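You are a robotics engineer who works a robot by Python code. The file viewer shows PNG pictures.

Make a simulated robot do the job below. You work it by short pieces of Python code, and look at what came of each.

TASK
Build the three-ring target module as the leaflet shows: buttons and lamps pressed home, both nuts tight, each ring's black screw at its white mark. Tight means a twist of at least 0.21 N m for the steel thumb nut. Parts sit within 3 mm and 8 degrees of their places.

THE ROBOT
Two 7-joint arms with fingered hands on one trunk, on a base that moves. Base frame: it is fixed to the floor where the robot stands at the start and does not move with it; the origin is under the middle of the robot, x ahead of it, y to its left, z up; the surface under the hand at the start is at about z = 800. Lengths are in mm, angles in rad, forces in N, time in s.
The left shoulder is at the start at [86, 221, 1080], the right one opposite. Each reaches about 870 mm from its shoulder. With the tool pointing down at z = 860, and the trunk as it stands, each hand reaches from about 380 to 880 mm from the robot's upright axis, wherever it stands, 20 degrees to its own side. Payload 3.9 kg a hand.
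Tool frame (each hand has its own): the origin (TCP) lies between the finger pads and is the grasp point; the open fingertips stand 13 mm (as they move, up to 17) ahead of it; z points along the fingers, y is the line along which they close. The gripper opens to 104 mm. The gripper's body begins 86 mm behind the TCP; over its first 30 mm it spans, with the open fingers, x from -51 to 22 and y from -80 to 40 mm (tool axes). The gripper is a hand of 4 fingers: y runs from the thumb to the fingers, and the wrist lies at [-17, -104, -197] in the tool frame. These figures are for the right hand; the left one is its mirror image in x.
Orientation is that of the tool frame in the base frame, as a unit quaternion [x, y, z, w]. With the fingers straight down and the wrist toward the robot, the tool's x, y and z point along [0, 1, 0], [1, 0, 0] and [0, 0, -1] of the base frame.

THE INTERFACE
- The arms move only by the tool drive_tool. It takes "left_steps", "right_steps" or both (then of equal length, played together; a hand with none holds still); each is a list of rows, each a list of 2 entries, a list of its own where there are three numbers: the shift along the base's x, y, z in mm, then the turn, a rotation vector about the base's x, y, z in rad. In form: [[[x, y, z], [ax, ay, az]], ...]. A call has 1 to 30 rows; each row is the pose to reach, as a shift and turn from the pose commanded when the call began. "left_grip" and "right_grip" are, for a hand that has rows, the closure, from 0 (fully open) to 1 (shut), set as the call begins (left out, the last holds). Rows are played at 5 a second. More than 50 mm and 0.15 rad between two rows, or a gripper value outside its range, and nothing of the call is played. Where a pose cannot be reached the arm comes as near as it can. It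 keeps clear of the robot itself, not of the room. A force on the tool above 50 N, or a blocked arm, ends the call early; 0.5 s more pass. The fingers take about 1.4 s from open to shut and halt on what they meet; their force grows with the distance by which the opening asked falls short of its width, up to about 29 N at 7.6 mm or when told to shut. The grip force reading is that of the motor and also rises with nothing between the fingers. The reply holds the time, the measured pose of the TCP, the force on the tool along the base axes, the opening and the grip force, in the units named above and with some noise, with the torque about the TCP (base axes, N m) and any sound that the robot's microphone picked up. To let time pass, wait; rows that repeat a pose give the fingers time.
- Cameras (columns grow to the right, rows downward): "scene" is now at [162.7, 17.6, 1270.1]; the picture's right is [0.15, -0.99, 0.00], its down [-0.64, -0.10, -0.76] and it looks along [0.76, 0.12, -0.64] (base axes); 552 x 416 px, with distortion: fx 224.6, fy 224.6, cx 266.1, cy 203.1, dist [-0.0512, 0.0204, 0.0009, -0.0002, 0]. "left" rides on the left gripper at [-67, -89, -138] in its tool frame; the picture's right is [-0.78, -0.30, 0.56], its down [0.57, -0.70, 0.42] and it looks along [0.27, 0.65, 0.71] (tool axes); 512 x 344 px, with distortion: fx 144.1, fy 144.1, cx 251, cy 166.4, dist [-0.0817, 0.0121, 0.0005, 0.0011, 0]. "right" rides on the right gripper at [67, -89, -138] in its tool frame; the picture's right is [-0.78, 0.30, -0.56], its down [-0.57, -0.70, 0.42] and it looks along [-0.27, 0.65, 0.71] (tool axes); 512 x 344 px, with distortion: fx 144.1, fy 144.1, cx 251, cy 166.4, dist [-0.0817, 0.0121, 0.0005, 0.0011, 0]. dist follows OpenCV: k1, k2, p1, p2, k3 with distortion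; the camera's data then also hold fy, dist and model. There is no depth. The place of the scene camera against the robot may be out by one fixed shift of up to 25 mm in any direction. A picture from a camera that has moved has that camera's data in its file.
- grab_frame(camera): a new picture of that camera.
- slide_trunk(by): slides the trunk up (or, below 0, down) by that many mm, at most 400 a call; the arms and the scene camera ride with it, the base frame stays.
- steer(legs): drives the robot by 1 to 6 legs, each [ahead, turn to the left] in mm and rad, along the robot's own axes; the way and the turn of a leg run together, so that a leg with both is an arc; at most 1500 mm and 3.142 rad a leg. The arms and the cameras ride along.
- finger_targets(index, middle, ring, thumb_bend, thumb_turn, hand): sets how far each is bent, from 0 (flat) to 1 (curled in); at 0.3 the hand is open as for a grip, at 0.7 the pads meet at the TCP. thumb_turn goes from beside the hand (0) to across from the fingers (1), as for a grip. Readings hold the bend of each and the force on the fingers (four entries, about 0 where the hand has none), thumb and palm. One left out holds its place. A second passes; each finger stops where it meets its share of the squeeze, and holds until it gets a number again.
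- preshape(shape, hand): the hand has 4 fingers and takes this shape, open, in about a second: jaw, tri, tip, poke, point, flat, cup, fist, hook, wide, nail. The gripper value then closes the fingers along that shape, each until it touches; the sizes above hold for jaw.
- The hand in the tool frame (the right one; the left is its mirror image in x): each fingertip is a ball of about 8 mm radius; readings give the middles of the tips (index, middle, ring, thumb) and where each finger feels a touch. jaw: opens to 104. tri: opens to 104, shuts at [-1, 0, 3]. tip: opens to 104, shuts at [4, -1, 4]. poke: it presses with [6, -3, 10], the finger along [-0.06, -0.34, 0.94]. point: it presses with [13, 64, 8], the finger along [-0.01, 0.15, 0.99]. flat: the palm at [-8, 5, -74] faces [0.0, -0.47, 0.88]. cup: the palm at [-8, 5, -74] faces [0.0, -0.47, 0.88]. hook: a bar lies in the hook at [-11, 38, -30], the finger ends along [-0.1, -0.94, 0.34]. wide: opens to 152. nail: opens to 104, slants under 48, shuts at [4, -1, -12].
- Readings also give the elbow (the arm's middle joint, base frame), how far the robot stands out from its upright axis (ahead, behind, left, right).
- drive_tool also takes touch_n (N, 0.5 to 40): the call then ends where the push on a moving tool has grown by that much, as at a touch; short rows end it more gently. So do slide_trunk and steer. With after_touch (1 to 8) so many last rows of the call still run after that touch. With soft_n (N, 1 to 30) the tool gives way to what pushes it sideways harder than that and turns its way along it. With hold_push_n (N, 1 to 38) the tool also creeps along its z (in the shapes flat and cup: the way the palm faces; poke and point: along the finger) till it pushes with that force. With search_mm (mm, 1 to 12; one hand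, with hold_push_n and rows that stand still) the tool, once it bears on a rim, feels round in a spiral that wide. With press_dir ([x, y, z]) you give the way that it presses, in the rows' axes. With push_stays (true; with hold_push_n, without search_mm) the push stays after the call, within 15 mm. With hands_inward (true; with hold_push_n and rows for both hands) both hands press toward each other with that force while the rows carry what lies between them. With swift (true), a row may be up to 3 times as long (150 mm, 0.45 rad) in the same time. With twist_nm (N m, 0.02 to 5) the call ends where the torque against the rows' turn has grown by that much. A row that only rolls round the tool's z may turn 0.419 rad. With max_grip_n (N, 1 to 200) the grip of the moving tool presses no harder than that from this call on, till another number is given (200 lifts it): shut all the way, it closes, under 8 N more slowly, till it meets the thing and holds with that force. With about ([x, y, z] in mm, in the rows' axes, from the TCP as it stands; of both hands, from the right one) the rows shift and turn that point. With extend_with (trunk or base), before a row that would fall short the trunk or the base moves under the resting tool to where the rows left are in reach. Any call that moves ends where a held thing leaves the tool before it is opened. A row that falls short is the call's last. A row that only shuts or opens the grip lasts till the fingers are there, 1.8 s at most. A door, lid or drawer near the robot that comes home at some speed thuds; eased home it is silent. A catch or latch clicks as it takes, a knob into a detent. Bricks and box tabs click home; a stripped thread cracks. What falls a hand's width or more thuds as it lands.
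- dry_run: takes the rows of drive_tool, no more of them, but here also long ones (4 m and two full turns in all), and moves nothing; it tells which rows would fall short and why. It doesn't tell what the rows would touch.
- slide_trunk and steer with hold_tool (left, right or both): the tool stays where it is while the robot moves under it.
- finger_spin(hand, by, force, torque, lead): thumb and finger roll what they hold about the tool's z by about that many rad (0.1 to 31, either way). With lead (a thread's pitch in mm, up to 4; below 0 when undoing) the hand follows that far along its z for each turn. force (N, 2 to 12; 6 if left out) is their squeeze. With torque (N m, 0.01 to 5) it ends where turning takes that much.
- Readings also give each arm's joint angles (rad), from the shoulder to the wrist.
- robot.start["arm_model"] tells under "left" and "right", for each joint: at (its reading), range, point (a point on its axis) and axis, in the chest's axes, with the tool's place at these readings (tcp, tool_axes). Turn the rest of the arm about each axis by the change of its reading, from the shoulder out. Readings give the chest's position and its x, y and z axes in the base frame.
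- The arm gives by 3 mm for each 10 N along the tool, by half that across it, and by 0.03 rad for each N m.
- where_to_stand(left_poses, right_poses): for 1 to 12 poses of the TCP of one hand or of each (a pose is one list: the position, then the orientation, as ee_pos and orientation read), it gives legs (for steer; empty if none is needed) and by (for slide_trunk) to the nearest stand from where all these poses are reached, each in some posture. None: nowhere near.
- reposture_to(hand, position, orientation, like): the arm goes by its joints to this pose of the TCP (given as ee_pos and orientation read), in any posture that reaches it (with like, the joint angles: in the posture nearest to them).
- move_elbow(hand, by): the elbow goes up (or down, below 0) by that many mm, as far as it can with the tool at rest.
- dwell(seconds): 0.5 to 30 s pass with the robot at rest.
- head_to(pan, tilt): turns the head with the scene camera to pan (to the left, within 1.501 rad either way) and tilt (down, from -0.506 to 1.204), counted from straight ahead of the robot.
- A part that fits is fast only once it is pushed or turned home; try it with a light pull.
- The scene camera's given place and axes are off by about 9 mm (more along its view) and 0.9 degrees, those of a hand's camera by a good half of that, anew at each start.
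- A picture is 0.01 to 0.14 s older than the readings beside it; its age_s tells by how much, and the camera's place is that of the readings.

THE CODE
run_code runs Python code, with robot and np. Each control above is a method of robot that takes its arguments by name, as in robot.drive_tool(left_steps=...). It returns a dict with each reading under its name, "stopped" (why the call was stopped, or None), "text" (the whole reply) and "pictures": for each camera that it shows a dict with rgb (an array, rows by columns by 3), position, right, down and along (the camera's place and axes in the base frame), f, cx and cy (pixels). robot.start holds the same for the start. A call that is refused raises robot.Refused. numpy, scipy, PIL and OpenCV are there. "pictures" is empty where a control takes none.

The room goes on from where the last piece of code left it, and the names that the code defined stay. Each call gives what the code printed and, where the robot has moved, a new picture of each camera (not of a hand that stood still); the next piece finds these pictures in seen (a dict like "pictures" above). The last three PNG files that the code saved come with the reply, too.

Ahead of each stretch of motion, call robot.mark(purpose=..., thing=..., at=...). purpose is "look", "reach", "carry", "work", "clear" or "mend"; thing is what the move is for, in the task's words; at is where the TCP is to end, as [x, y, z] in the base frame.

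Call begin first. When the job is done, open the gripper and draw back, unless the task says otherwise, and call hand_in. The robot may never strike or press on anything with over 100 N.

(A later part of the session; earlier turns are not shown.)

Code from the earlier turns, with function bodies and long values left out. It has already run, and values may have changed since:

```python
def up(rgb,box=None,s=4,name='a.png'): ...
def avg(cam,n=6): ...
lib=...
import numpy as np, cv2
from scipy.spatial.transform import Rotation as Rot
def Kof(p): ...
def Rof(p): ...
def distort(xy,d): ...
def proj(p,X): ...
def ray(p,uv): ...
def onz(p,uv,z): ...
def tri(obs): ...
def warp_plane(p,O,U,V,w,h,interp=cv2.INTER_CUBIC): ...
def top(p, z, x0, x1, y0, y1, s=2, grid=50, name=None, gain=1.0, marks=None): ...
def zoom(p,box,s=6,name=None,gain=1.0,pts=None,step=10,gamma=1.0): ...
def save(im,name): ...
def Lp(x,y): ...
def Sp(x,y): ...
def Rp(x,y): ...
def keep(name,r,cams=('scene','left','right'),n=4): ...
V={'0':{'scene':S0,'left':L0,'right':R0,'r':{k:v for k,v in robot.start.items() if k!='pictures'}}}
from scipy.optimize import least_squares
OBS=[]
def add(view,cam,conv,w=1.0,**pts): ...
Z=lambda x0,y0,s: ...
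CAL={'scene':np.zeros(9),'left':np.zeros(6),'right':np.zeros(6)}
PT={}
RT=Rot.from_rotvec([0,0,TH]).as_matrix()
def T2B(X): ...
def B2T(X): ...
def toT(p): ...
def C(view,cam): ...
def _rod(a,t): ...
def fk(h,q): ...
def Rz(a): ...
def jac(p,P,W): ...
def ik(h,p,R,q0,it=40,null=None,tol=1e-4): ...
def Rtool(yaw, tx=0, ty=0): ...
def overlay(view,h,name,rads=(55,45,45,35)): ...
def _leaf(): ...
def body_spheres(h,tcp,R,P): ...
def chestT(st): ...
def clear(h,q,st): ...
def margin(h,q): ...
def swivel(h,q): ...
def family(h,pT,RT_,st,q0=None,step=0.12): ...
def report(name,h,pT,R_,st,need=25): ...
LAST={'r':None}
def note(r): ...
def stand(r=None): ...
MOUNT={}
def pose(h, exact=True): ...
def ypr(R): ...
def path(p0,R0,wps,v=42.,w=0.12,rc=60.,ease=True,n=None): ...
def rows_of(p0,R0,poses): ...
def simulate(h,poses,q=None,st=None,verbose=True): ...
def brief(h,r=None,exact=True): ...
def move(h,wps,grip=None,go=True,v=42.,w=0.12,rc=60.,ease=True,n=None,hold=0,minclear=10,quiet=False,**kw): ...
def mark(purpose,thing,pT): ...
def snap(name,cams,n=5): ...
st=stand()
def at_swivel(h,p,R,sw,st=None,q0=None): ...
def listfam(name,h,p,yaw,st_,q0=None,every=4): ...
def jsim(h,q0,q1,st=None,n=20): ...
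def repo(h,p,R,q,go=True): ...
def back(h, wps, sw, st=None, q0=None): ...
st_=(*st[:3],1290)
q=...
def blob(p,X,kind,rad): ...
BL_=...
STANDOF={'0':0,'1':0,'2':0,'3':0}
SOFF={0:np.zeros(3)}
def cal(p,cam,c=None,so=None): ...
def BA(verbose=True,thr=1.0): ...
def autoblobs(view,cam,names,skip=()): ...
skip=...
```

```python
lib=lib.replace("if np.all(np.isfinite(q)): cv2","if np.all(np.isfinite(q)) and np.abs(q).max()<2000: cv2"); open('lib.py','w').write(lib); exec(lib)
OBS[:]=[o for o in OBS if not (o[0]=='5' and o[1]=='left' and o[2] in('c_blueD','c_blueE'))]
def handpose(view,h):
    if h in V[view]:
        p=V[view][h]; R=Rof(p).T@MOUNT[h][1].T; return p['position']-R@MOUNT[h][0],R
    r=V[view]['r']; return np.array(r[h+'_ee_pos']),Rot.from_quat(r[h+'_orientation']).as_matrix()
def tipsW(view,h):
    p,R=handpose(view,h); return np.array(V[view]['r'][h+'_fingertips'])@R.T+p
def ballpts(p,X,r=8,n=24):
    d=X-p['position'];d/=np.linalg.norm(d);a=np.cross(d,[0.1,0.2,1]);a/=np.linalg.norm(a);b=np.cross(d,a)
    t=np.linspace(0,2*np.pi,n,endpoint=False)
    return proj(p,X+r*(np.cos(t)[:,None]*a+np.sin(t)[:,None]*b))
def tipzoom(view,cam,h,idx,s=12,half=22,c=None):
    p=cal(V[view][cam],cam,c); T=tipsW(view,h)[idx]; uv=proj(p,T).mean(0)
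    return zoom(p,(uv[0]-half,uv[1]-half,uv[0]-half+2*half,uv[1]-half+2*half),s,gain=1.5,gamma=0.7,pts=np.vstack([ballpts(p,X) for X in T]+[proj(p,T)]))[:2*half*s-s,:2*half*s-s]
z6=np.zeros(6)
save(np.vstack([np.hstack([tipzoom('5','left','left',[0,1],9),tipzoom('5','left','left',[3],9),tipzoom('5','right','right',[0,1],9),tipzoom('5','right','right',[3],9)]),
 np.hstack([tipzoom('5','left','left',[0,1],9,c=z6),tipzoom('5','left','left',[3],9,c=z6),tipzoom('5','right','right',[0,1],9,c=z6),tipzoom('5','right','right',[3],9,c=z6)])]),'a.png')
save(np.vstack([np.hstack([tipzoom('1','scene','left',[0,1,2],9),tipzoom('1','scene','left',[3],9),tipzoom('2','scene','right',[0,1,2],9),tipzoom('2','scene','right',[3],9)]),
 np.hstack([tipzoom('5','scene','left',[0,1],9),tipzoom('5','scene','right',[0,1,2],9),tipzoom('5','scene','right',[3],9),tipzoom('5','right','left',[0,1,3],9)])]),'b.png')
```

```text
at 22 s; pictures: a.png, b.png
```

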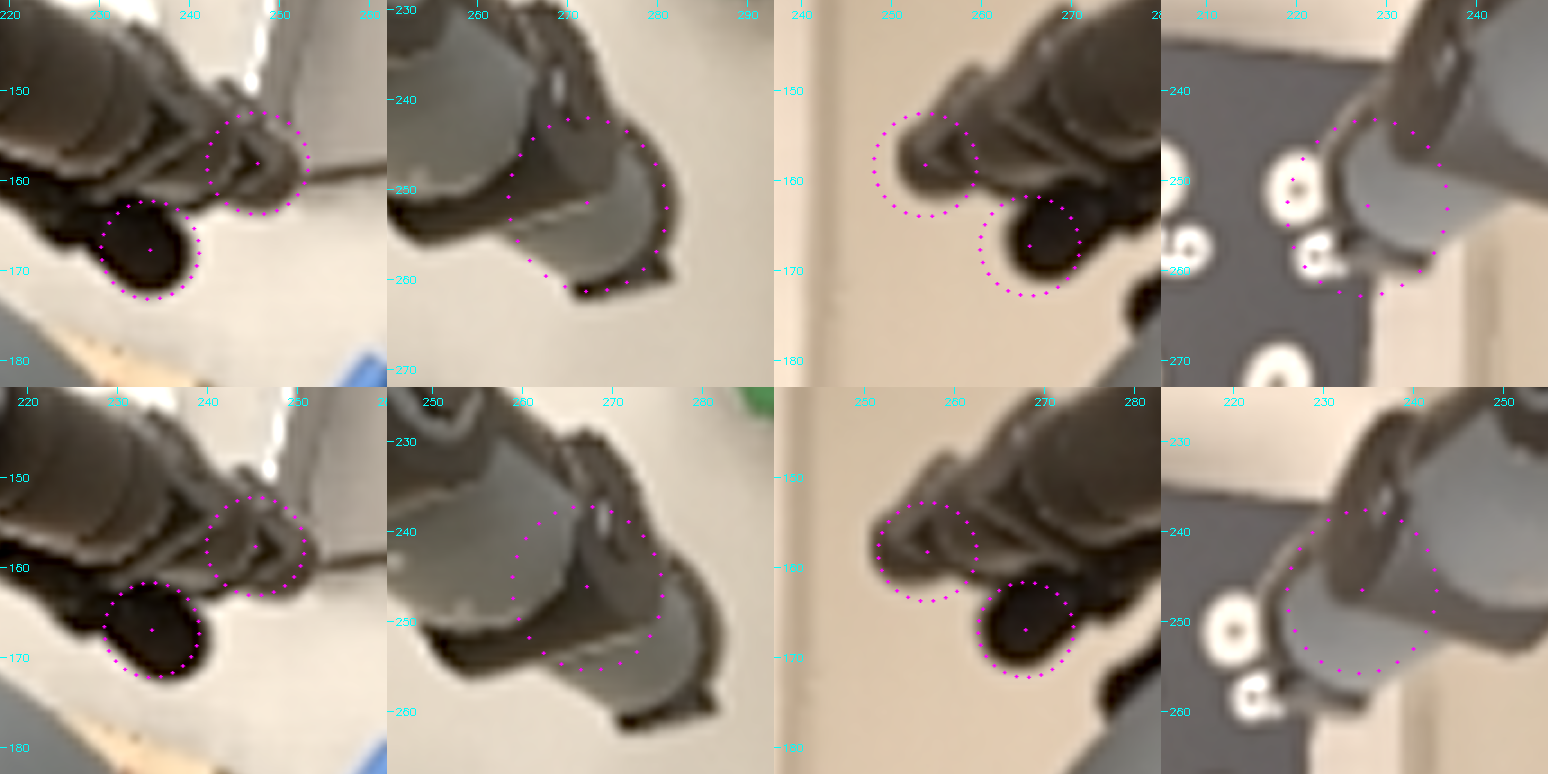

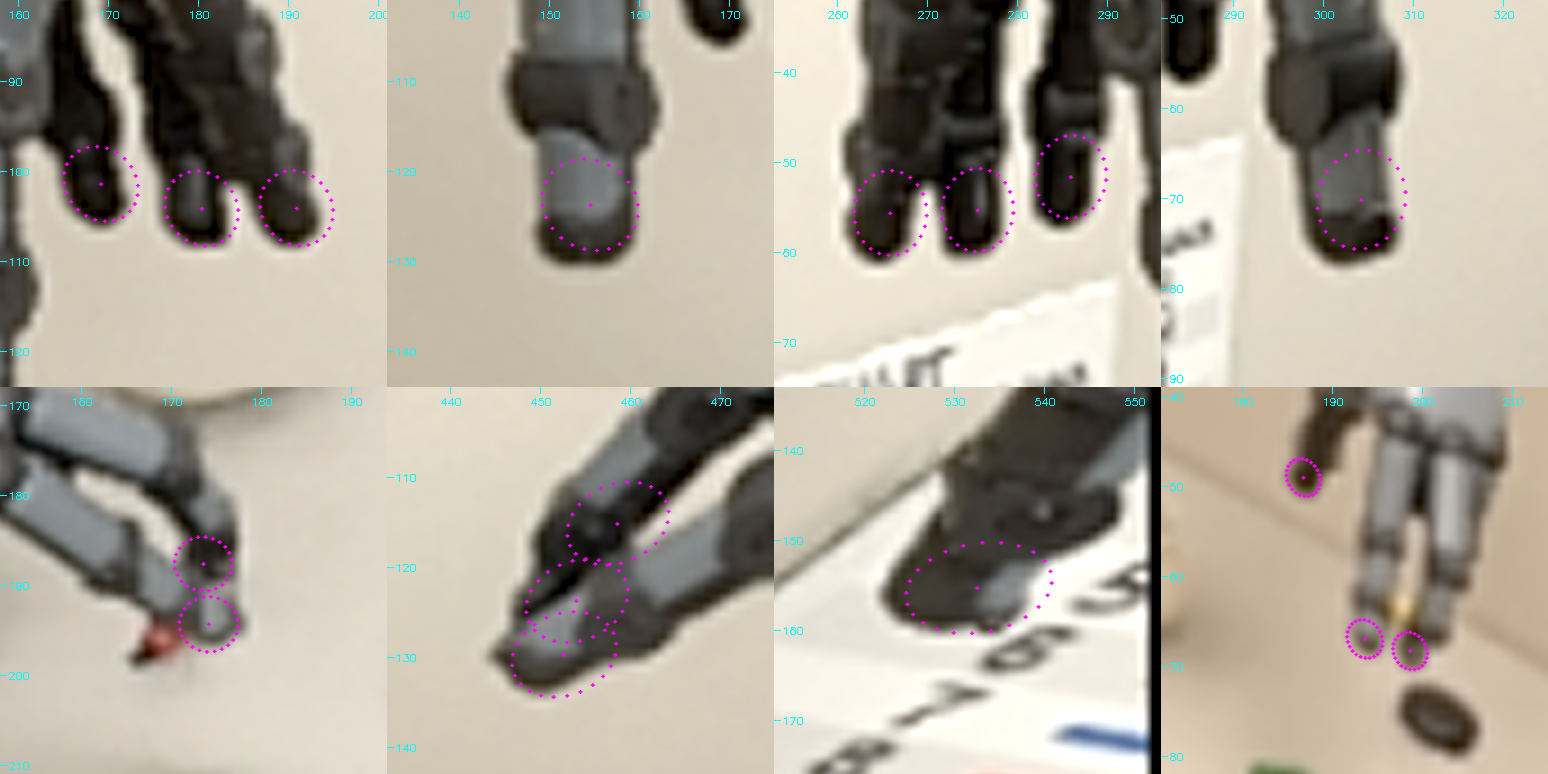

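```python
TIPO=[('5','left','left',0,(247.5,158)),('5','left','left',1,(236,167.3)),('5','left','left',3,(274,252.5)),
('5','right','right',0,(255.2,157)),('5','right','right',1,(267.5,165.8)),('5','right','right',3,(231.5,250)),
('1','scene','left',0,(190.5,104.5)),('1','scene','left',1,(180.2,104.7)),('1','scene','left',2,(168.7,102)),('1','scene','left',3,(154.3,125)),
('2','scene','right',0,(265,57.3)),('2','scene','right',1,(274.9,56.3)),('2','scene','right',2,(285.2,53)),('2','scene','right',3,(303,72)),
('5','scene','left',0,(174.5,194.3)),('5','scene','left',1,(173.7,188)),('5','scene','right',3,(530,155))]
TOFF=np.zeros((4,3))
EXTRA=[]
def BA(verbose=True,thr=1.0):
    cnt={}
    for o in OBS: cnt[o[2]]=cnt.get(o[2],0)+1
    names=sorted(n for n in cnt if cnt[n]>1)
    X0=np.array([PT[n] if n in PT else tri([(cal(V[o[0]][o[1]],o[1]),o[3]) for o in OBS if o[2]==n])[0] for n in names])
    groups={}
    for o in OBS:
        if o[2] in names: groups.setdefault((o[0],o[1]),[]).append(o)
    G=[(k,np.array([names.index(o[2]) for o in g]),np.array([o[3] for o in g]),np.array([o[4] for o in g])) for k,g in groups.items()]
    HP={(v,h):handpose(v,h) for v,c,h,i,uv in TIPO}
    def tipres(c,so,to):
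        out=[]
        for v,cam,h,i,uv in TIPO:
            p,R=HP[v,h]; t=np.array(V[v]['r'][h+'_fingertips'][i])+to[i]*np.array([1 if h=='right' else -1,1,1])
            out.append(proj(cal(V[v][cam],cam,c[cam],so),R@t+p)-uv)
        return np.array(out)
    def f(x):
        c={'scene':x[:9],'left':x[9:15],'right':x[15:21]}; X=x[36:].reshape(-1,3); res=[]
        for (v,cam),idx,uv,w in G:
            res.append(((proj(cal(V[v][cam],cam,c[cam],x[21:24]),X[idx])-uv)*w[:,None]/0.35).ravel())
        res.append(x[:9]/np.array([.010]*3+[4,4,7]+[14]*3)); res.append(x[9:15]/np.array([.006]*3+[2.5,2.5,4]));res.append(x[15:21]/np.array([.006]*3+[2.5,2.5,4]));res.append(x[21:24]/np.array([.0005,.5,.5]))
        to=x[24:36].reshape(4,3); res.append(tipres(c,x[21:24],to).ravel()/0.5); res.append(((to-np.array([0,0,1.5]))/np.array([0.5,1.5,1.5])).ravel())
        return np.concatenate(res)
    x0=np.concatenate([CAL['scene'],CAL['left'],CAL['right'],SOFF[0],TOFF.ravel(),X0.ravel()])
    sc=np.ones(len(x0)); sc[[0,1,2,9,10,11,15,16,17,21]]=0.002
    s=least_squares(f,x0,loss='soft_l1',f_scale=1.0,x_scale=sc,max_nfev=30)
    x=s.x; CAL.update(scene=x[:9],left=x[9:15],right=x[15:21]); SOFF[0]=x[21:24]; TOFF[:]=x[24:36].reshape(4,3)
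    for n,X in zip(names,x[36:].reshape(-1,3)): PT[n]=X
    if verbose:
        sd=np.sqrt(np.diag(np.linalg.inv(s.jac.T@s.jac)))
        for k,sl in (('scene',slice(3,9)),('left',slice(12,15)),('right',slice(18,21))): print(k,np.degrees(CAL[k][:3]).round(2).tolist(),CAL[k][3:],'sd',sd[sl])
        print('tip off',TOFF.round(1).tolist(),'res',tipres(CAL,SOFF[0],TOFF).round(1).tolist())
        for (v,cam),idx,uv,w in G:
            e=proj(cal(V[v][cam],cam),x[36:].reshape(-1,3)[idx])-uv
            n=np.linalg.norm(e,axis=1); print(v,cam,len(n),'rms %.2f'%np.sqrt((n**2).mean()),[(names[i],e[j].round(1).tolist()) for j,i in enumerate(idx) if n[j]>thr],end='; ')
        print()
    return s
add('5','left',Z(130,60,4),nut1=(1336,559),nut2=(235,989),plFL=(686,369),stud1=(621,302),sw1=(583,217),sw2=(604,95),wr2=(442,168),grey=(445,79),tbBL=(130,970))
add('4','scene',Z(0,0,3),wr1=(760,570),wr2=(933,610),wr3=(1184,873),grey=(1067,612),sp1=(1134,1101),nut2=(456,517),stud1=(663,709),stud2=(1063,816),sw1=(752,702),sw2=(862,731),sw3=(977,761),plFL=(646,737),plFR=(1063,853),leafTL=(550,737),leafTR=(1148,904),cvBL=(1205,973),patBL=(1378,585),bbTBL=(1163,615),bbTFL=(1158,747),bbTFR=(1349,803),blTBL=(1554,746),sp2=(1393,686))
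s=BA()
for n,X in PT.items():
    if n not in BL_: print(n,B2T(X),end='; ')
top(C('5','left'),816,540,610,75,145,12,10,'a.png',1.4)
top(C('5','left'),809,550,740,-200,-10,5,20,'b.png',1.4)
```

```text
scene [0.29, -1.06, -0.04] [ -0.8  -1.3  -0.4  -7.6  10.2 -29.8] sd [0.6 1.2 1.  0.6 0.8 1.6]
left [0.19, 0.0, -0.41] [-3.6 -1.7  7.4] sd [0.6 0.6 0.8]
right [0.06, -0.03, -0.36] [3.  0.9 7.9] sd [0.8 0.7 0.9]
tip off [[-0.2, 1.0, 1.0], [-0.1, 0.9, 1.0], [-0.0, -0.2, 1.7], [-0.3, 0.1, 2.3]] res [[0.2, 0.1], [-0.0, 0.3], [-0.6, -1.1], [-0.3, 0.1], [-1.3, 0.2], [-1.8, 0.2], [0.2, 0.0], [0.1, -0.1], [0.3, 0.4], [0.3, 0.2], [0.2, -1.3], [-0.1, -0.6], [0.1, -0.5], [0.5, -0.5], [0.1, 0.1], [0.3, -0.2], [0.3, 0.5]]
1 left 39 rms 0.35 [('leafTL', [-1.3, -0.1])]; 1 right 30 rms 0.42 [('leafBR', [-0.2, 1.1])]; 1 scene 38 rms 0.34 []; 2 scene 31 rms 0.38 []; 0 scene 23 rms 0.41 [('patTL', [-0.1, 1.0])]; 0 left 26 rms 0.40 []; 0 right 13 rms 0.51 []; 3 right 6 rms 0.37 []; 4 scene 35 rms 0.31 []; 4 left 11 rms 0.56 []; 4 right 12 rms 0.38 []; 5 scene 9 rms 0.25 []; 5 left 16 rms 0.50 [('nut2', [1.3, -0.2])]; 5 right 11 rms 0.35 []; 
bbTBL [ 863.9 -577.1  849.9]; bbTFL [ 691.  -571.1  846.1]; bbTFR [ 677.4 -762.7  851.3]; blTBL [ 803.1 -990.3  855.9]; blTFL [ 642.4 -980.5  863. ]; cvBL [ 482.8 -622.9  822.4]; cvBR [  501.1 -1146.2   784. ]; cvFL [ 330.3 -627.5  815.9]; cvFR [  338.6 -1127.5   796.5]; grey [ 864.1 -475.7  810.2]; leafBL [318.  -43.8 804.1]; leafBR [ 316.  -465.7  796. ]; leafTL [ 469.3  -44.1 1062. ]; leafTR [ 466.3 -462.8 1062.6]; nut1 [358.3  73.4 812.4]; nut2 [796.  345.7 808.5]; patBL [ 944.3 -810.   893.9]; patTL [ 942.9 -806.2 1199.2]; plFL [568.  -29.5 806.9]; plFR [ 565.6 -491.   807.8]; sp1 [ 365.3 -560.7  818.8]; sp2 [ 865.6 -870.5  812.3]; stud1 [589.7 -48.9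 850.7]; stud2 [ 587.8 -473.8  850.5]; sw1 [ 628.6 -136.5  839. ]; sw2 [ 627.2 -260.7  839.2]; sw3 [ 627.3 -384.9  839.9]; tbBL [924.5 394.  802.1]; tbBR [  923.5 -1435.8   801.2]; tbFR [  297.6 -1437.9   799.4]; wr1 [821.5 -84.  809.4]; wr2 [ 823.3 -310.   806.7]; wr3 [ 573.4 -610.4  813.1]; c_blueA [668.4  45.2 807.6]; c_redA [670.1 154.5 809.4]; c_redB [577.3  19.8 807.8]; c_redC [492.2  -6.8 808.4]; c_yellow [595.4 358.7 806.6]; c_lamp1 [747.4  50.1 826.3]; c_lamp2 [789.1  37.6 828.1]; c_lamp3 [833.   25.6 826.7]; c_btn1 [643.1 260.9 804.3]; c_btn2 [441.1  79.3 805. ]; c_green1 [580.4 110.4 805.1]; c_green2 [ 777.3 -470.8  804.4]; c_blueD [ 713.7 -862.   806.6]; c_blueE [ 714.9 -916.2  806.8]; c_green3 [ 778.2 -805.4  828.7];
at 22 s; pictures: a.png, b.png
```

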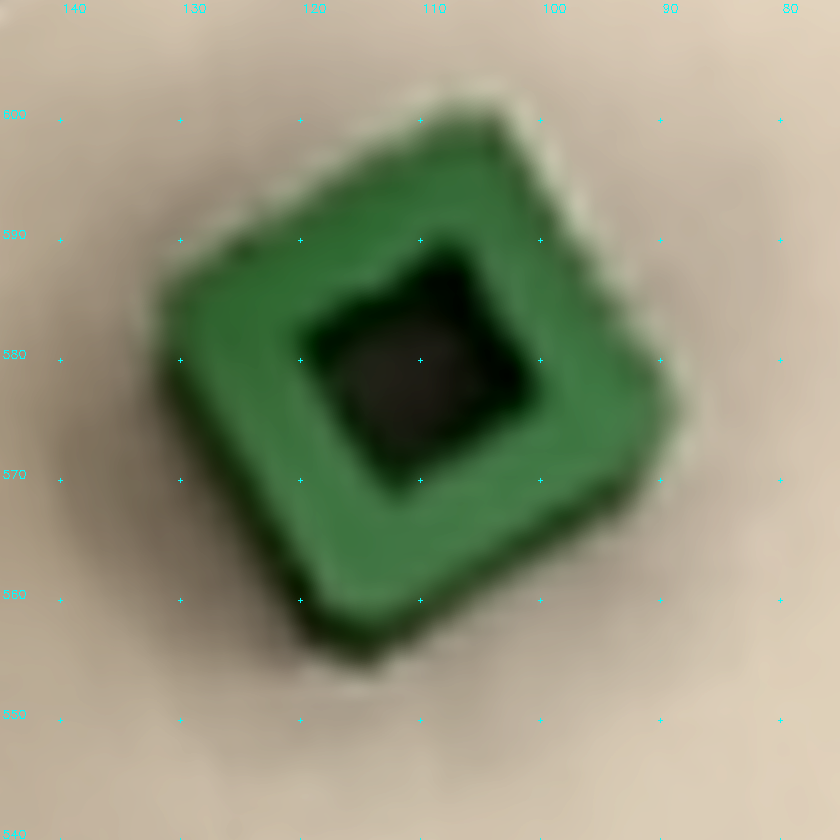

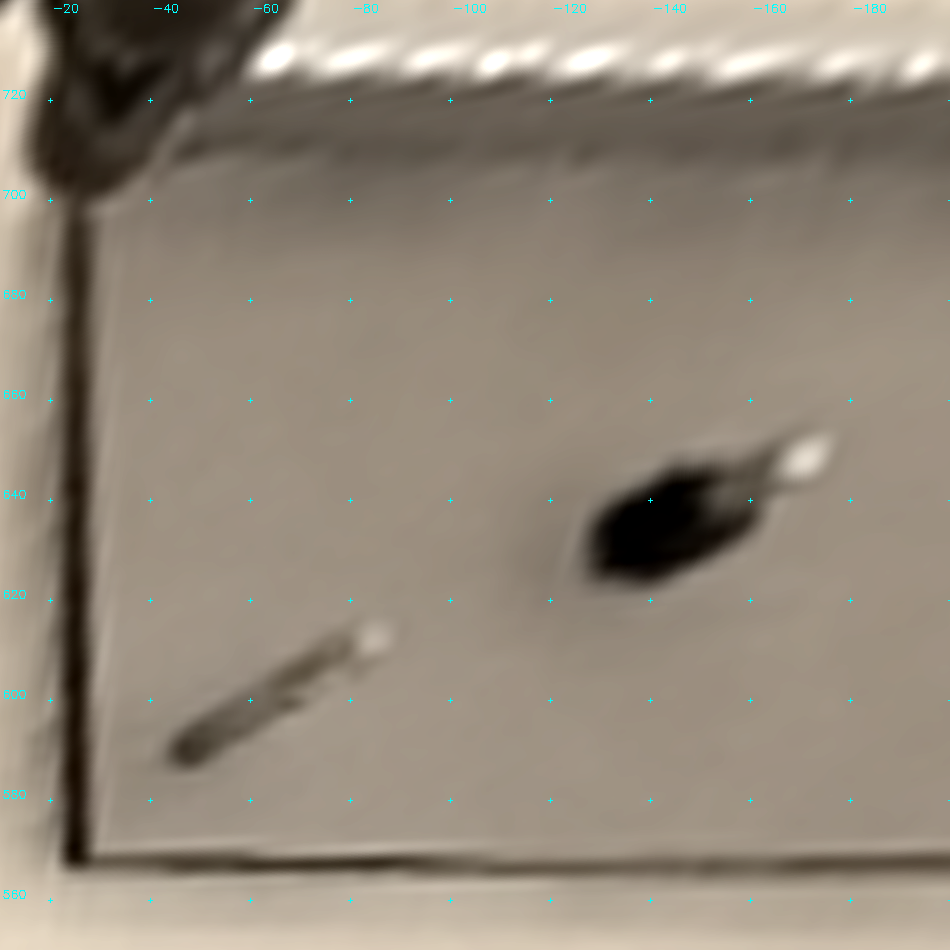

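```python
edge = r'''
from scipy.ndimage import map_coordinates, gaussian_filter1d
def lum(p,ch=None):
    a=p.get('f32',p['rgb']).astype(np.float32)
    return a@np.array(ch if ch is not None else [0.3,0.59,0.11],np.float32)
def square(c,a,yaw,b=None,n=7,f=0.7):
    b=b or a; P=[];N=[]; R=Rz(np.radians(yaw))[:2,:2]
    for k,(nx,ny) in enumerate(((1,0),(0,1),(-1,0),(0,-1))):
        for t in np.linspace(-f,f,n):
            P.append([nx*a/2-ny*t*a/2,ny*b/2+nx*t*b/2]);N.append([nx,ny])
    return np.array(P)@R.T+np.array(c[:2]),np.array(N,float)@R.T
def circle(c,r,n=36):
    t=np.linspace(0,2*np.pi,n,endpoint=False);N=np.stack([np.cos(t),np.sin(t)],1);return np.array(c[:2])+r*N,N
def prism(out,z0,z1,cam,pol,side='sil',ref=None):
    # rows: x,y,z, nx,ny,nz, polarity (sign of the brightness change going outward), use
    P,N=out; v=cam['position'][:2]-P; fr=(v*N).sum(1)/np.linalg.norm(v,axis=1)
    if side=='sil': z=np.where(fr>0,z0,z1); use=np.abs(fr)>0.03
    elif side=='top': z=np.full(len(P),z1); use=np.ones(len(P),bool)
    elif side=='far': z=np.full(len(P),z1); use=fr<-0.05
    elif side=='near': z=np.full(len(P),z1); use=fr>0.05
    return np.column_stack([P,z,N,np.zeros(len(P)),np.full(len(P),pol),use])
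def edge_search(p,E,L,srch,ming=4.):
    X=E[:,:3];N=E[:,3:6];T=np.cross([0,0,1.],N) if E.shape[1]==8 else E[:,8:11]
    uv=proj(p,X);t=proj(p,X+0.3*T)-uv;t/=np.linalg.norm(t,axis=1,keepdims=True);n=np.stack([t[:,1],-t[:,0]],1)
    n*=np.sign(((proj(p,X+0.3*N)-uv)*n).sum(1))[:,None]
    s=np.arange(-srch-1,srch+1.01,0.125); q=np.nan_to_num(uv[:,None]+s[None,:,None]*n[:,None],nan=-50)
    pr=np.mean([map_coordinates(L,[q[...,1]+o*np.nan_to_num(t[:,1:2]),q[...,0]+o*np.nan_to_num(t[:,0:1])],order=3,mode='nearest') for o in (-0.5,0,0.5)],0)
    g=gaussian_filter1d(pr,3,axis=1,order=1)*8
    pol=E[:,6:7]; g=np.where(pol==0,np.abs(g),g*pol)
    gi=g[:,8:-8]; k=gi.argmax(1); gm=gi.max(1); H,W=L.shape
    ok=(E[:,7]>0)&(k>0)&(k<gi.shape[1]-1)&(gm>ming)&np.isfinite(uv[:,0])&(uv[:,0]>3)&(uv[:,0]<W-4)&(uv[:,1]>3)&(uv[:,1]<H-4)
    k=k+8; i=np.arange(len(k)); a,b,c=g[i,k-1],g[i,k],g[i,k+1]; d=s[k]+0.125*np.clip(0.5*(a-c)/np.where(np.abs(a-2*b+c)>1e-9,a-2*b+c,-1),-1,1)
    return uv+d[:,None]*n,n,ok,gm
def efit(cams,model,x0,sd,srch=(3,2,1.2),ch=None,show=None,names=None,ming=4.,mask=None,sc=10,gain=1.4,gamma=0.8,quiet=False):
    x=np.array(x0,float);x0=x.copy();sd=np.array(sd,float);Ls=[lum(p,ch) for p in cams]
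    for sr in srch:
        M=[]
        for j,(p,L) in enumerate(zip(cams,Ls)):
            E=model(x,p); q,n,ok,gm=edge_search(p,E,L,sr,ming)
            if mask is not None: ok&=mask(j,p,q,E)
            M.append((q,n,ok,np.clip(gm/25,0.3,1)))
        def f(y):
            r=[(y-x0)/sd]
            for p,(q,n,ok,w) in zip(cams,M): r.append((((proj(p,model(y,p)[:,:3])-q)*n).sum(1)*w)[ok]/0.3)
            return np.concatenate(r)
        s=least_squares(f,x,loss='cauchy',f_scale=1.2,x_scale=np.minimum(sd,1)); x=s.x
    e=np.sqrt(np.diag(np.linalg.inv(s.jac.T@s.jac+np.diag(1e-2/sd**2))))
    if not quiet:
        print('fit',', '.join('%s=%.1f(%.1f)'%(names[i] if names else i,x[i],e[i]) for i in range(len(x))),'| n,mad',[(int(ok.sum()),round(float(np.median(np.abs(((proj(p,model(x,p)[:,:3])-q)*n).sum(1)[ok]))),2) if ok.any() else 0) for p,(q,n,ok,w) in zip(cams,M)])
    if show:
        ims=[]
        for p,(q,n,ok,w) in zip(cams,M):
            E=model(x,p);uv=proj(p,E[E[:,7]>0,:3]);uv=uv[np.isfinite(uv[:,0])];c=(uv.min(0)+uv.max(0))/2;hf=int((uv.max(0)-uv.min(0)).max()/2*1.25+6);hf=min(hf,200);s_=max(1,int(260/hf));c=c.astype(int)
            im=zoom(p,(c[0]-hf,c[1]-hf,c[0]+hf,c[1]+hf),s_,gain=gain,gamma=gamma,pts=uv,step=0)
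            for z in q[ok]: cv2.circle(im,(int((z[0]-c[0]+hf)*s_*16),int((z[1]-c[1]+hf)*s_*16)),16,(0,255,255),-1,cv2.LINE_AA,4)
            ims.append(cv2.resize(im,(520,520)))
        while len(ims)>3 and len(ims)%3: ims.append(ims[0]*0)
        save(np.vstack([np.hstack(ims[i:i+3]) for i in range(0,len(ims),3)]),show)
    return x
def m_green(x,p):
    u,v,z0,hh,yaw,a,b=x
    return np.vstack([prism(square((u,v),a,yaw),z0,z0+hh,p,1),prism(square((u,v),b,yaw,n=3,f=0.45),0,z0+hh,p,1,'top')])
NG=['u','v','z0','h','yaw','a','hole']
'''
open('edge.py','w').write(edge); exec(edge)
g=efit([C('5','left'),C('0','left'),C('0','scene'),C('4','left'),C('4','scene'),C('1','scene')],m_green,[580,110,800,11,-57,33,15],[5,5,2,3,10,3,2],show='a.png',names=NG)
g=efit([C('5','left')],m_green,[580,110,800,g[3],-57,33,15],[5,5,.1,.1,10,3,2],names=NG)
```

```text
fit u=581.0(0.2), v=109.7(0.1), z0=799.4(0.5), h=12.0(0.6), yaw=-58.4(0.6), a=34.6(0.3), hole=16.0(0.3) | n,mad [(40, 0.08), (38, 0.27), (39, 0.11), (40, 0.45), (37, 0.18), (38, 0.14)]
fit u=580.9(0.2), v=109.8(0.1), z0=800.0(0.1), h=12.0(0.1), yaw=-58.3(0.8), a=34.5(0.2), hole=16.1(0.4) | n,mad [(40, 0.06)]
at 22 s; pictures: a.png
```

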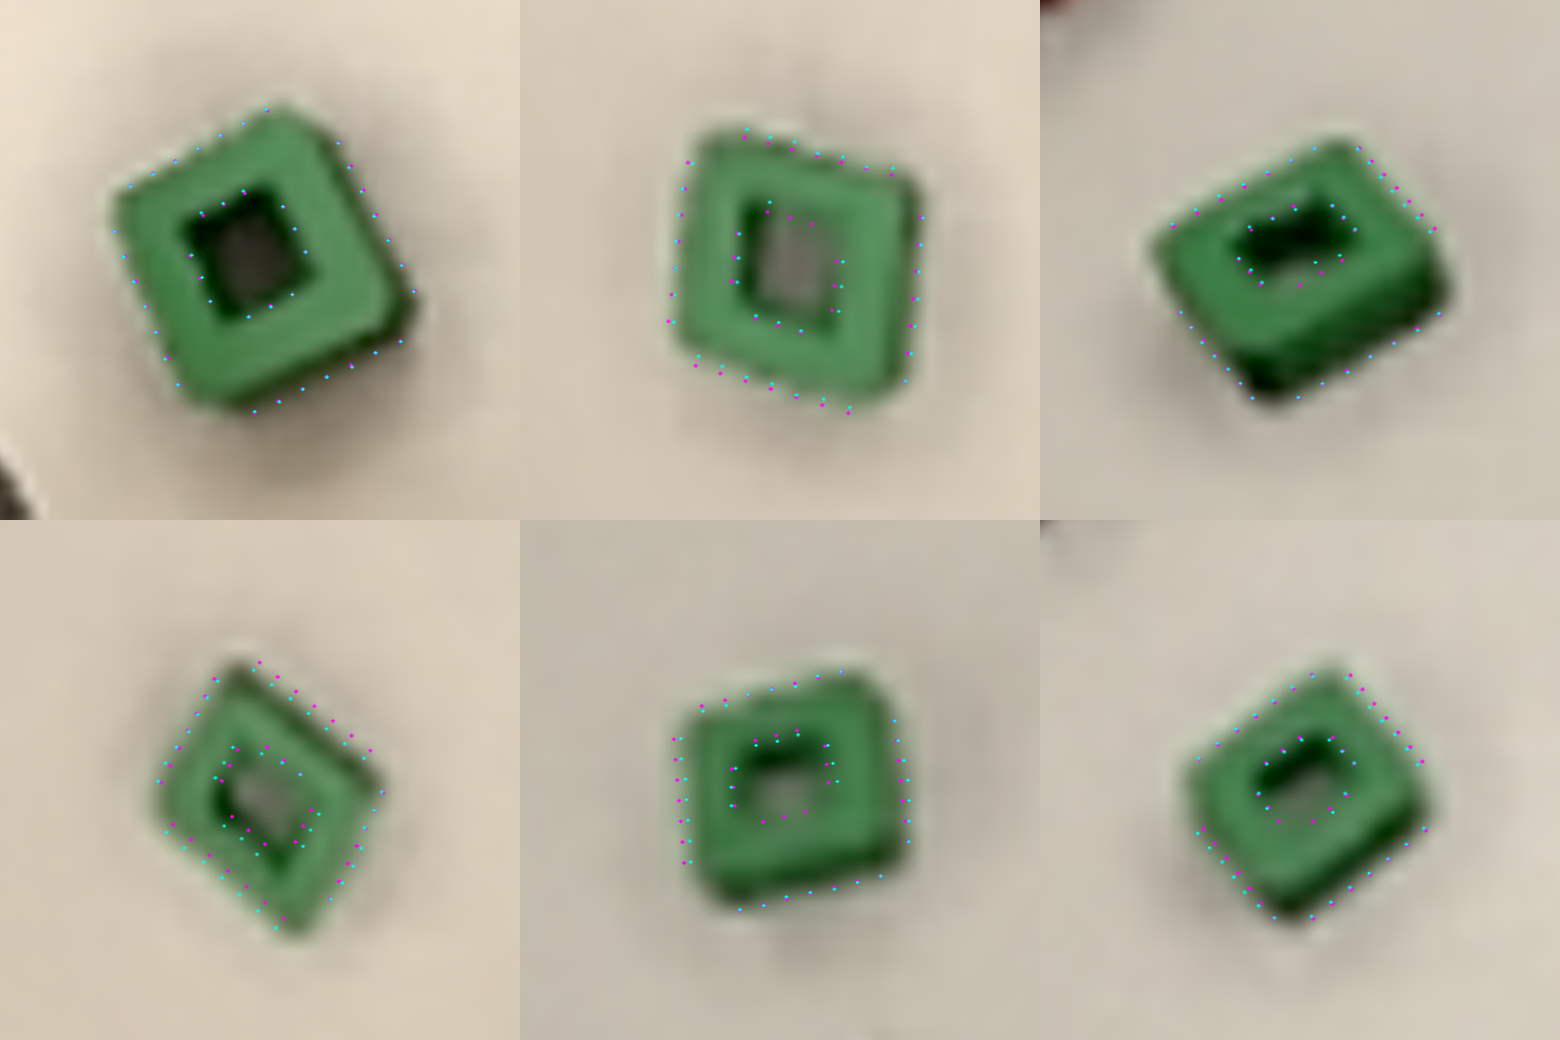

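```python
G1=np.array([580.9,109.8]); Y1=-58.3
p0,R0=pose('left')
o=simulate('left',path(p0,R0,[((*G1,817),Rtool(Y1))]))
o=simulate('left',path((*G1,817),Rtool(Y1),[((*G1,885),Rtool(Y1)),((628,-136,885),Rtool(-90)),((628,-136,822),Rtool(-90))]),o[-1][0])
mark('reach','green guide',(*G1,818))
r=move('left',[((*G1,835),Rtool(Y1))],grip=0.5)
snap('6',['left'])
g=efit([C('6','left')],m_green,[*G1,800,12,Y1,34.5,16],[5,5,.1,.1,10,.3,.3],names=NG,show='a.png')
g=efit([C('6','left'),C('5','left')],m_green,[*G1,800,12,Y1,34.5,16],[5,5,2,2,10,2,2],names=NG)
```

```text
sim left 5 rows: ik err 0.1 min clear leaf/wall/table [161. 166.  84.] swivel [140. 136. 131. 128. 127. 127.] margin 0.09 q end [0.02, 1.62, -0.78, 1.84, 2.33, -0.48, -1.44]
sim left 11 rows: ik err 0.0 min clear leaf/wall/table [ 66. 167.  89.] swivel [129. 130. 128. 122. 114. 107.  99.  93.  89.  88.  87.  87.] margin 0.34 q end [0.44, 1.14, -1.02, 1.98, 1.51, -0.77, -0.92]
sim left 5 rows: ik err 0.0 min clear leaf/wall/table [160. 167. 102.] swivel [140. 137. 133. 130. 129. 129.] margin 0.08 q end [0.02, 1.68, -0.76, 1.88, 2.37, -0.48, -1.45]
left t 23.8 T [579.9 107.  836.5] ypr [-58.1   0.1  -0. ] F [ 0.9  0.5 -0.4] M [0.01, -0.02, -0.01] gap 52.0 gf 0.0 [0.0, 0.0, 0.1, 0.0, 0.0, 0.0]
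   q [0.03, 1.69, -0.78, 1.89, 2.37, -0.47, -1.44] swivel 129 clear [171. 167. 103.] chest z 1290.1 tips [[-10.7, 33.1, 3.4], [11.4, 33.0, 4.2], [29.6, -6.9, -53.8], [0.2, -35.0, 2.8]]
   > left joints allow a turn about the tool's z of: [2.793, -0.349]
fit u=584.5(0.6), v=115.4(1.0), z0=800.0(0.1), h=12.0(0.1), yaw=-59.9(4.9), a=34.5(0.3), hole=16.0(0.3) | n,mad [(6, 0.52)]
fit u=580.9(0.8), v=109.8(0.3), z0=800.0(1.9), h=11.8(1.4), yaw=-58.3(0.8), a=34.6(0.6), hole=16.1(0.4) | n,mad [(1, 0.12), (40, 0.06)]
at 24 s; pictures: scene, left, a.png
```

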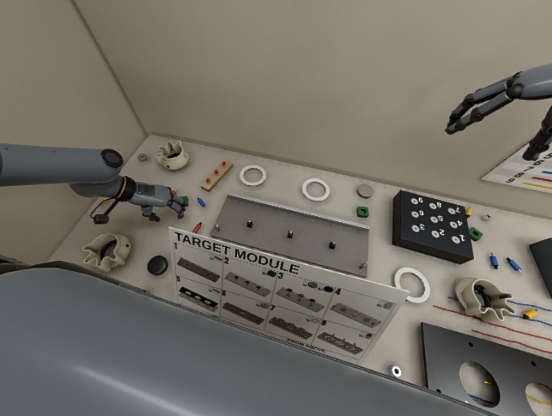

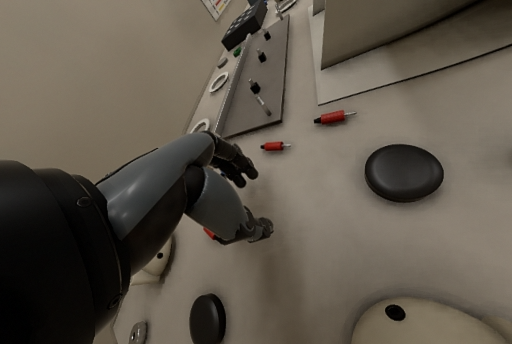

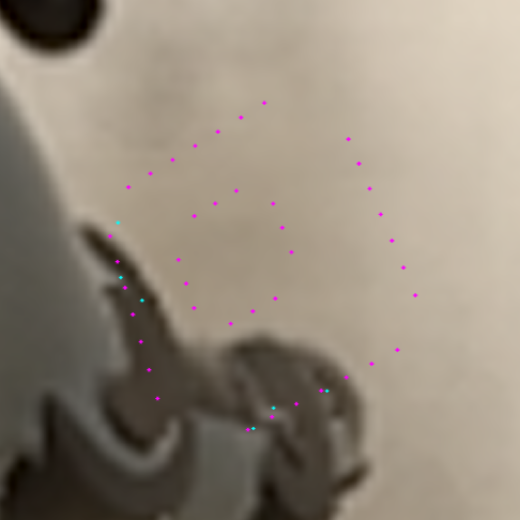

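```python
snap('6',['left','scene','right'])
print(r['text'])
zoom(V['6']['left'],(130,60,512,344),4,'a.png',gain=1.6,step=20,pts=[proj(cal(V['6']['left'],'left'),X) for X in PT.values()])
save(np.hstack([zoom(V['5']['scene'],(70,140,270,300),4,gain=1.3,step=20),zoom(V['6']['scene'],(70,140,270,300),4,gain=1.3,step=20)]),'b.png')
save(np.hstack([zoom(V['5']['right'],(130,10,250,140),6,gain=1.3,step=20),zoom(V['6']['right'],(130,10,250,140),6,gain=1.3,step=20)]),'c.png')
```

```text
t: 23.8
left_ee_pos: [498.5, 315.4, 835.6]
left_orientation: [0.892, 0.453, -0.001, 0.0]
left_ft_force: [0.7, 0.8, -0.4]
left_torque: [0.02, -0.01, -0.01]
left_finger_gap: 52.0
left_finger_force: 0.0
left_shape: tri
left_bend: [0.51, 0.51, 0.95, 0.49, 1.0]
left_finger forces: [0.0, 0.0, 0.1, 0.0, 0.0, 0.0]
left_fingertips: [[-10.7, 33.1, 3.4], [11.4, 33.0, 4.2], [29.6, -6.9, -53.8], [0.2, -35.0, 2.8]]
left_joint angles: [0.03, 1.686, -0.777, 1.888, 2.374, -0.471, -1.44]
left_elbow: [213.8, 321.0, 1304.6]
right_ee_pos: [876.7, -245.0, 1178.7]
right_orientation: [-0.002, 1.0, 0.001, -0.001]
right_ft_force: [0.8, -0.4, 1.4]
right_torque: [-0.04, 0.01, -0.01]
right_finger_gap: 103.7
right_finger_force: 0.1
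right_shape: jaw
right_bend: [0.3, 0.3, 0.3, 0.3, 0.98]
right_finger forces: [0.0, 0.0, 0.0, 0.0, 0.0, 0.0]
right_fingertips: [[11.6, 58.3, 2.8], [-10.8, 59.4, 4.3], [-34.5, 59.4, -0.4], [-0.3, -60.3, 1.0]]
right_joint angles: [0.548, 1.072, -0.033, 1.981, 1.703, -1.623, -0.45]
right_elbow: [665.3, -551.0, 1197.5]
left joints allow a turn about the tool's z of: [2.793, -0.349]
trunk travel left (down, up): [-744.0, 196.0]
robot x, y, heading: [299.7, -192.7, 0.357]
stands out: [585.0, 235.0, 574.0, 542.0]
chest position: [303.0, -192.2, 1290.1]
chest axes: [[0.9367, 0.3501, -0.0002], [-0.3501, 0.9367, -0.0001], [0.0001, 0.0001, 1.0]]
head pan, tilt: [0.3, 1.0]
at 24 s; pictures: a.png, b.png, c.png
```

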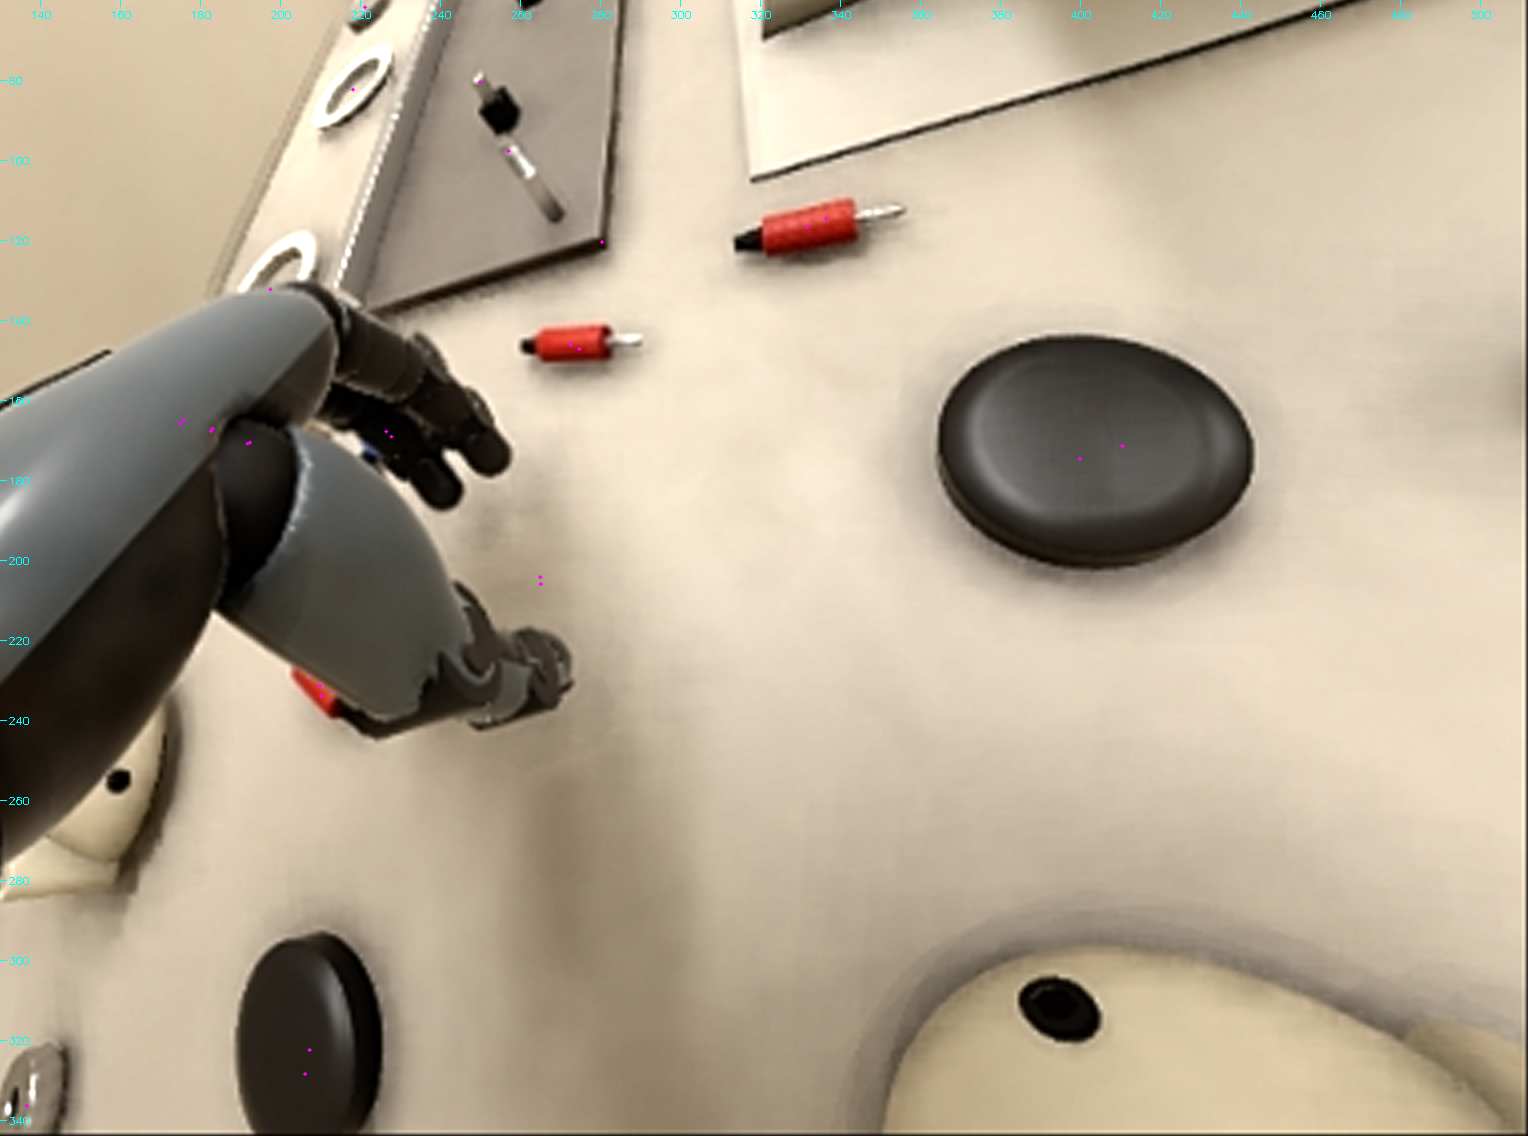

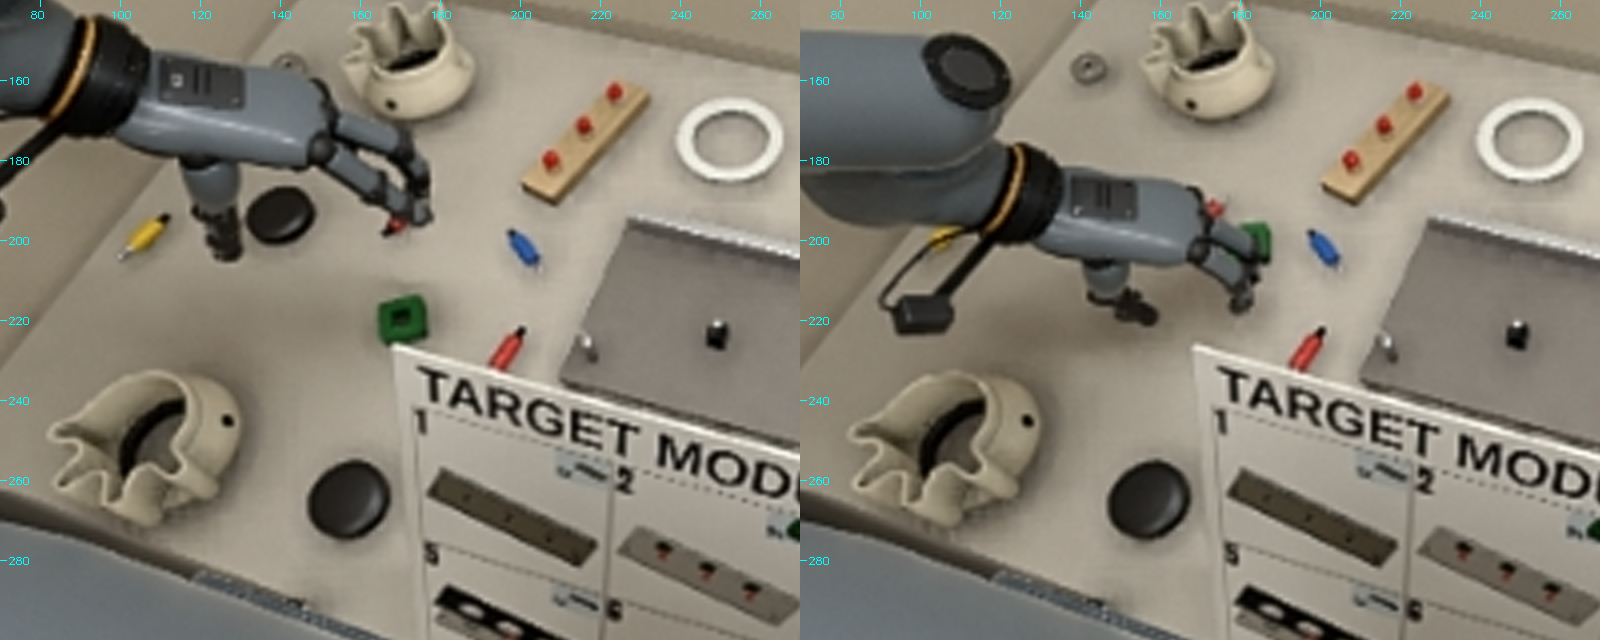

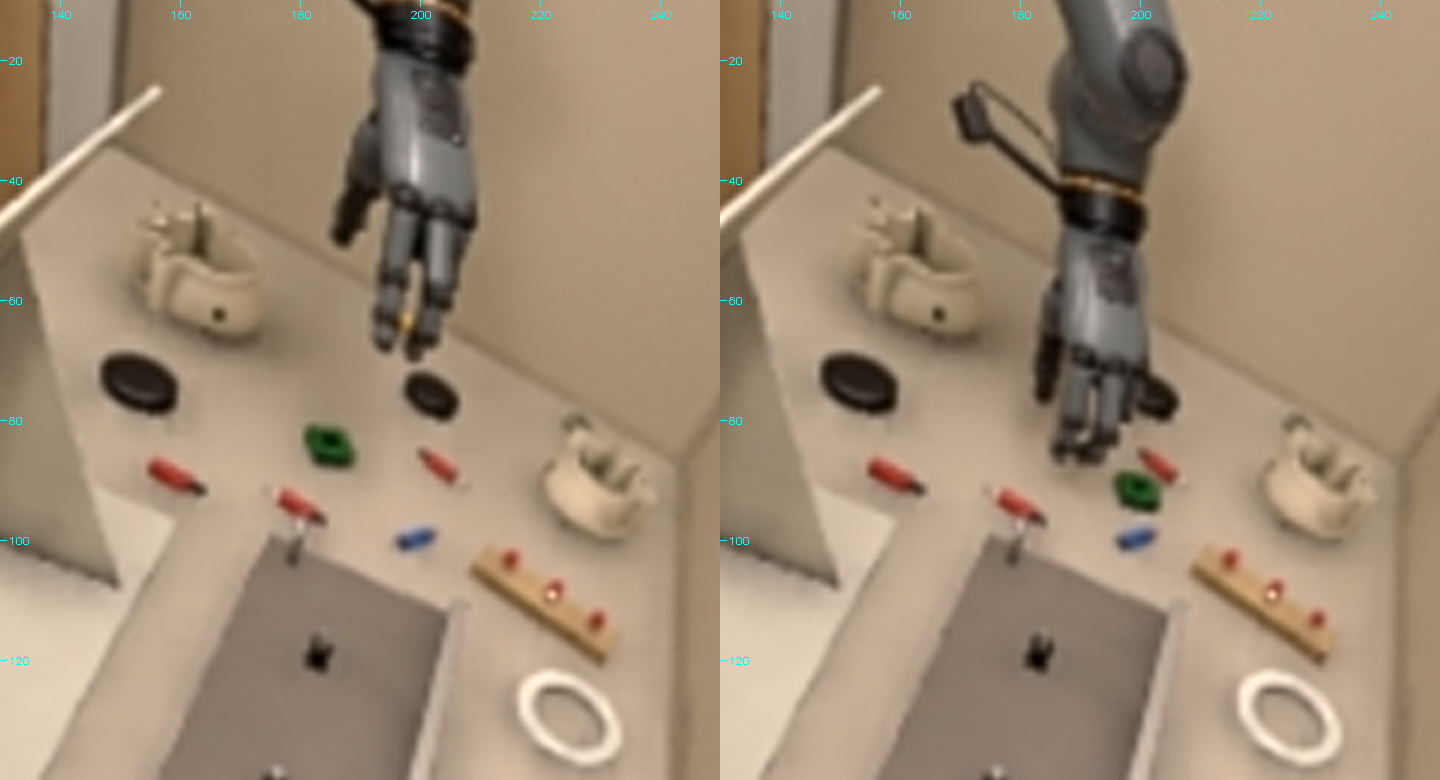

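```python
p=C('6','right'); print(onz(p,(199.5,91.8),806), onz(C('6','scene'),(181.5,200),806))
g0=efit([C('5','right')],m_green,[*G1,800,12,Y1,34.5,16],[5,5,.1,.1,10,.3,.3],names=NG)
X=onz(p,(199.5,91.8),806)
g=efit([C('6','right')],m_green,[*X[:2],800,12,Y1,34.5,16],[5,5,.1,.1,20,.3,.3],names=NG,show='a.png')
save(np.hstack([top(C('6','scene'),812,560,740,20,200,4,20,gain=1.4),top(C('6','right'),812,560,740,20,200,4,20,gain=1.4)]),'b.png')
```

```text
[658.  110.2 806. ] [658.6 110.7 806. ]
fit u=580.7(0.6), v=111.8(0.7), z0=800.0(0.1), h=12.0(0.1), yaw=-58.8(3.3), a=34.3(0.5), hole=16.0(0.3) | n,mad [(38, 0.1)]
fit u=658.5(0.6), v=109.5(0.8), z0=800.0(0.1), h=12.0(0.1), yaw=-65.4(3.8), a=34.4(0.3), hole=16.0(0.3) | n,mad [(39, 0.16)]
at 24 s; pictures: a.png, b.png
```

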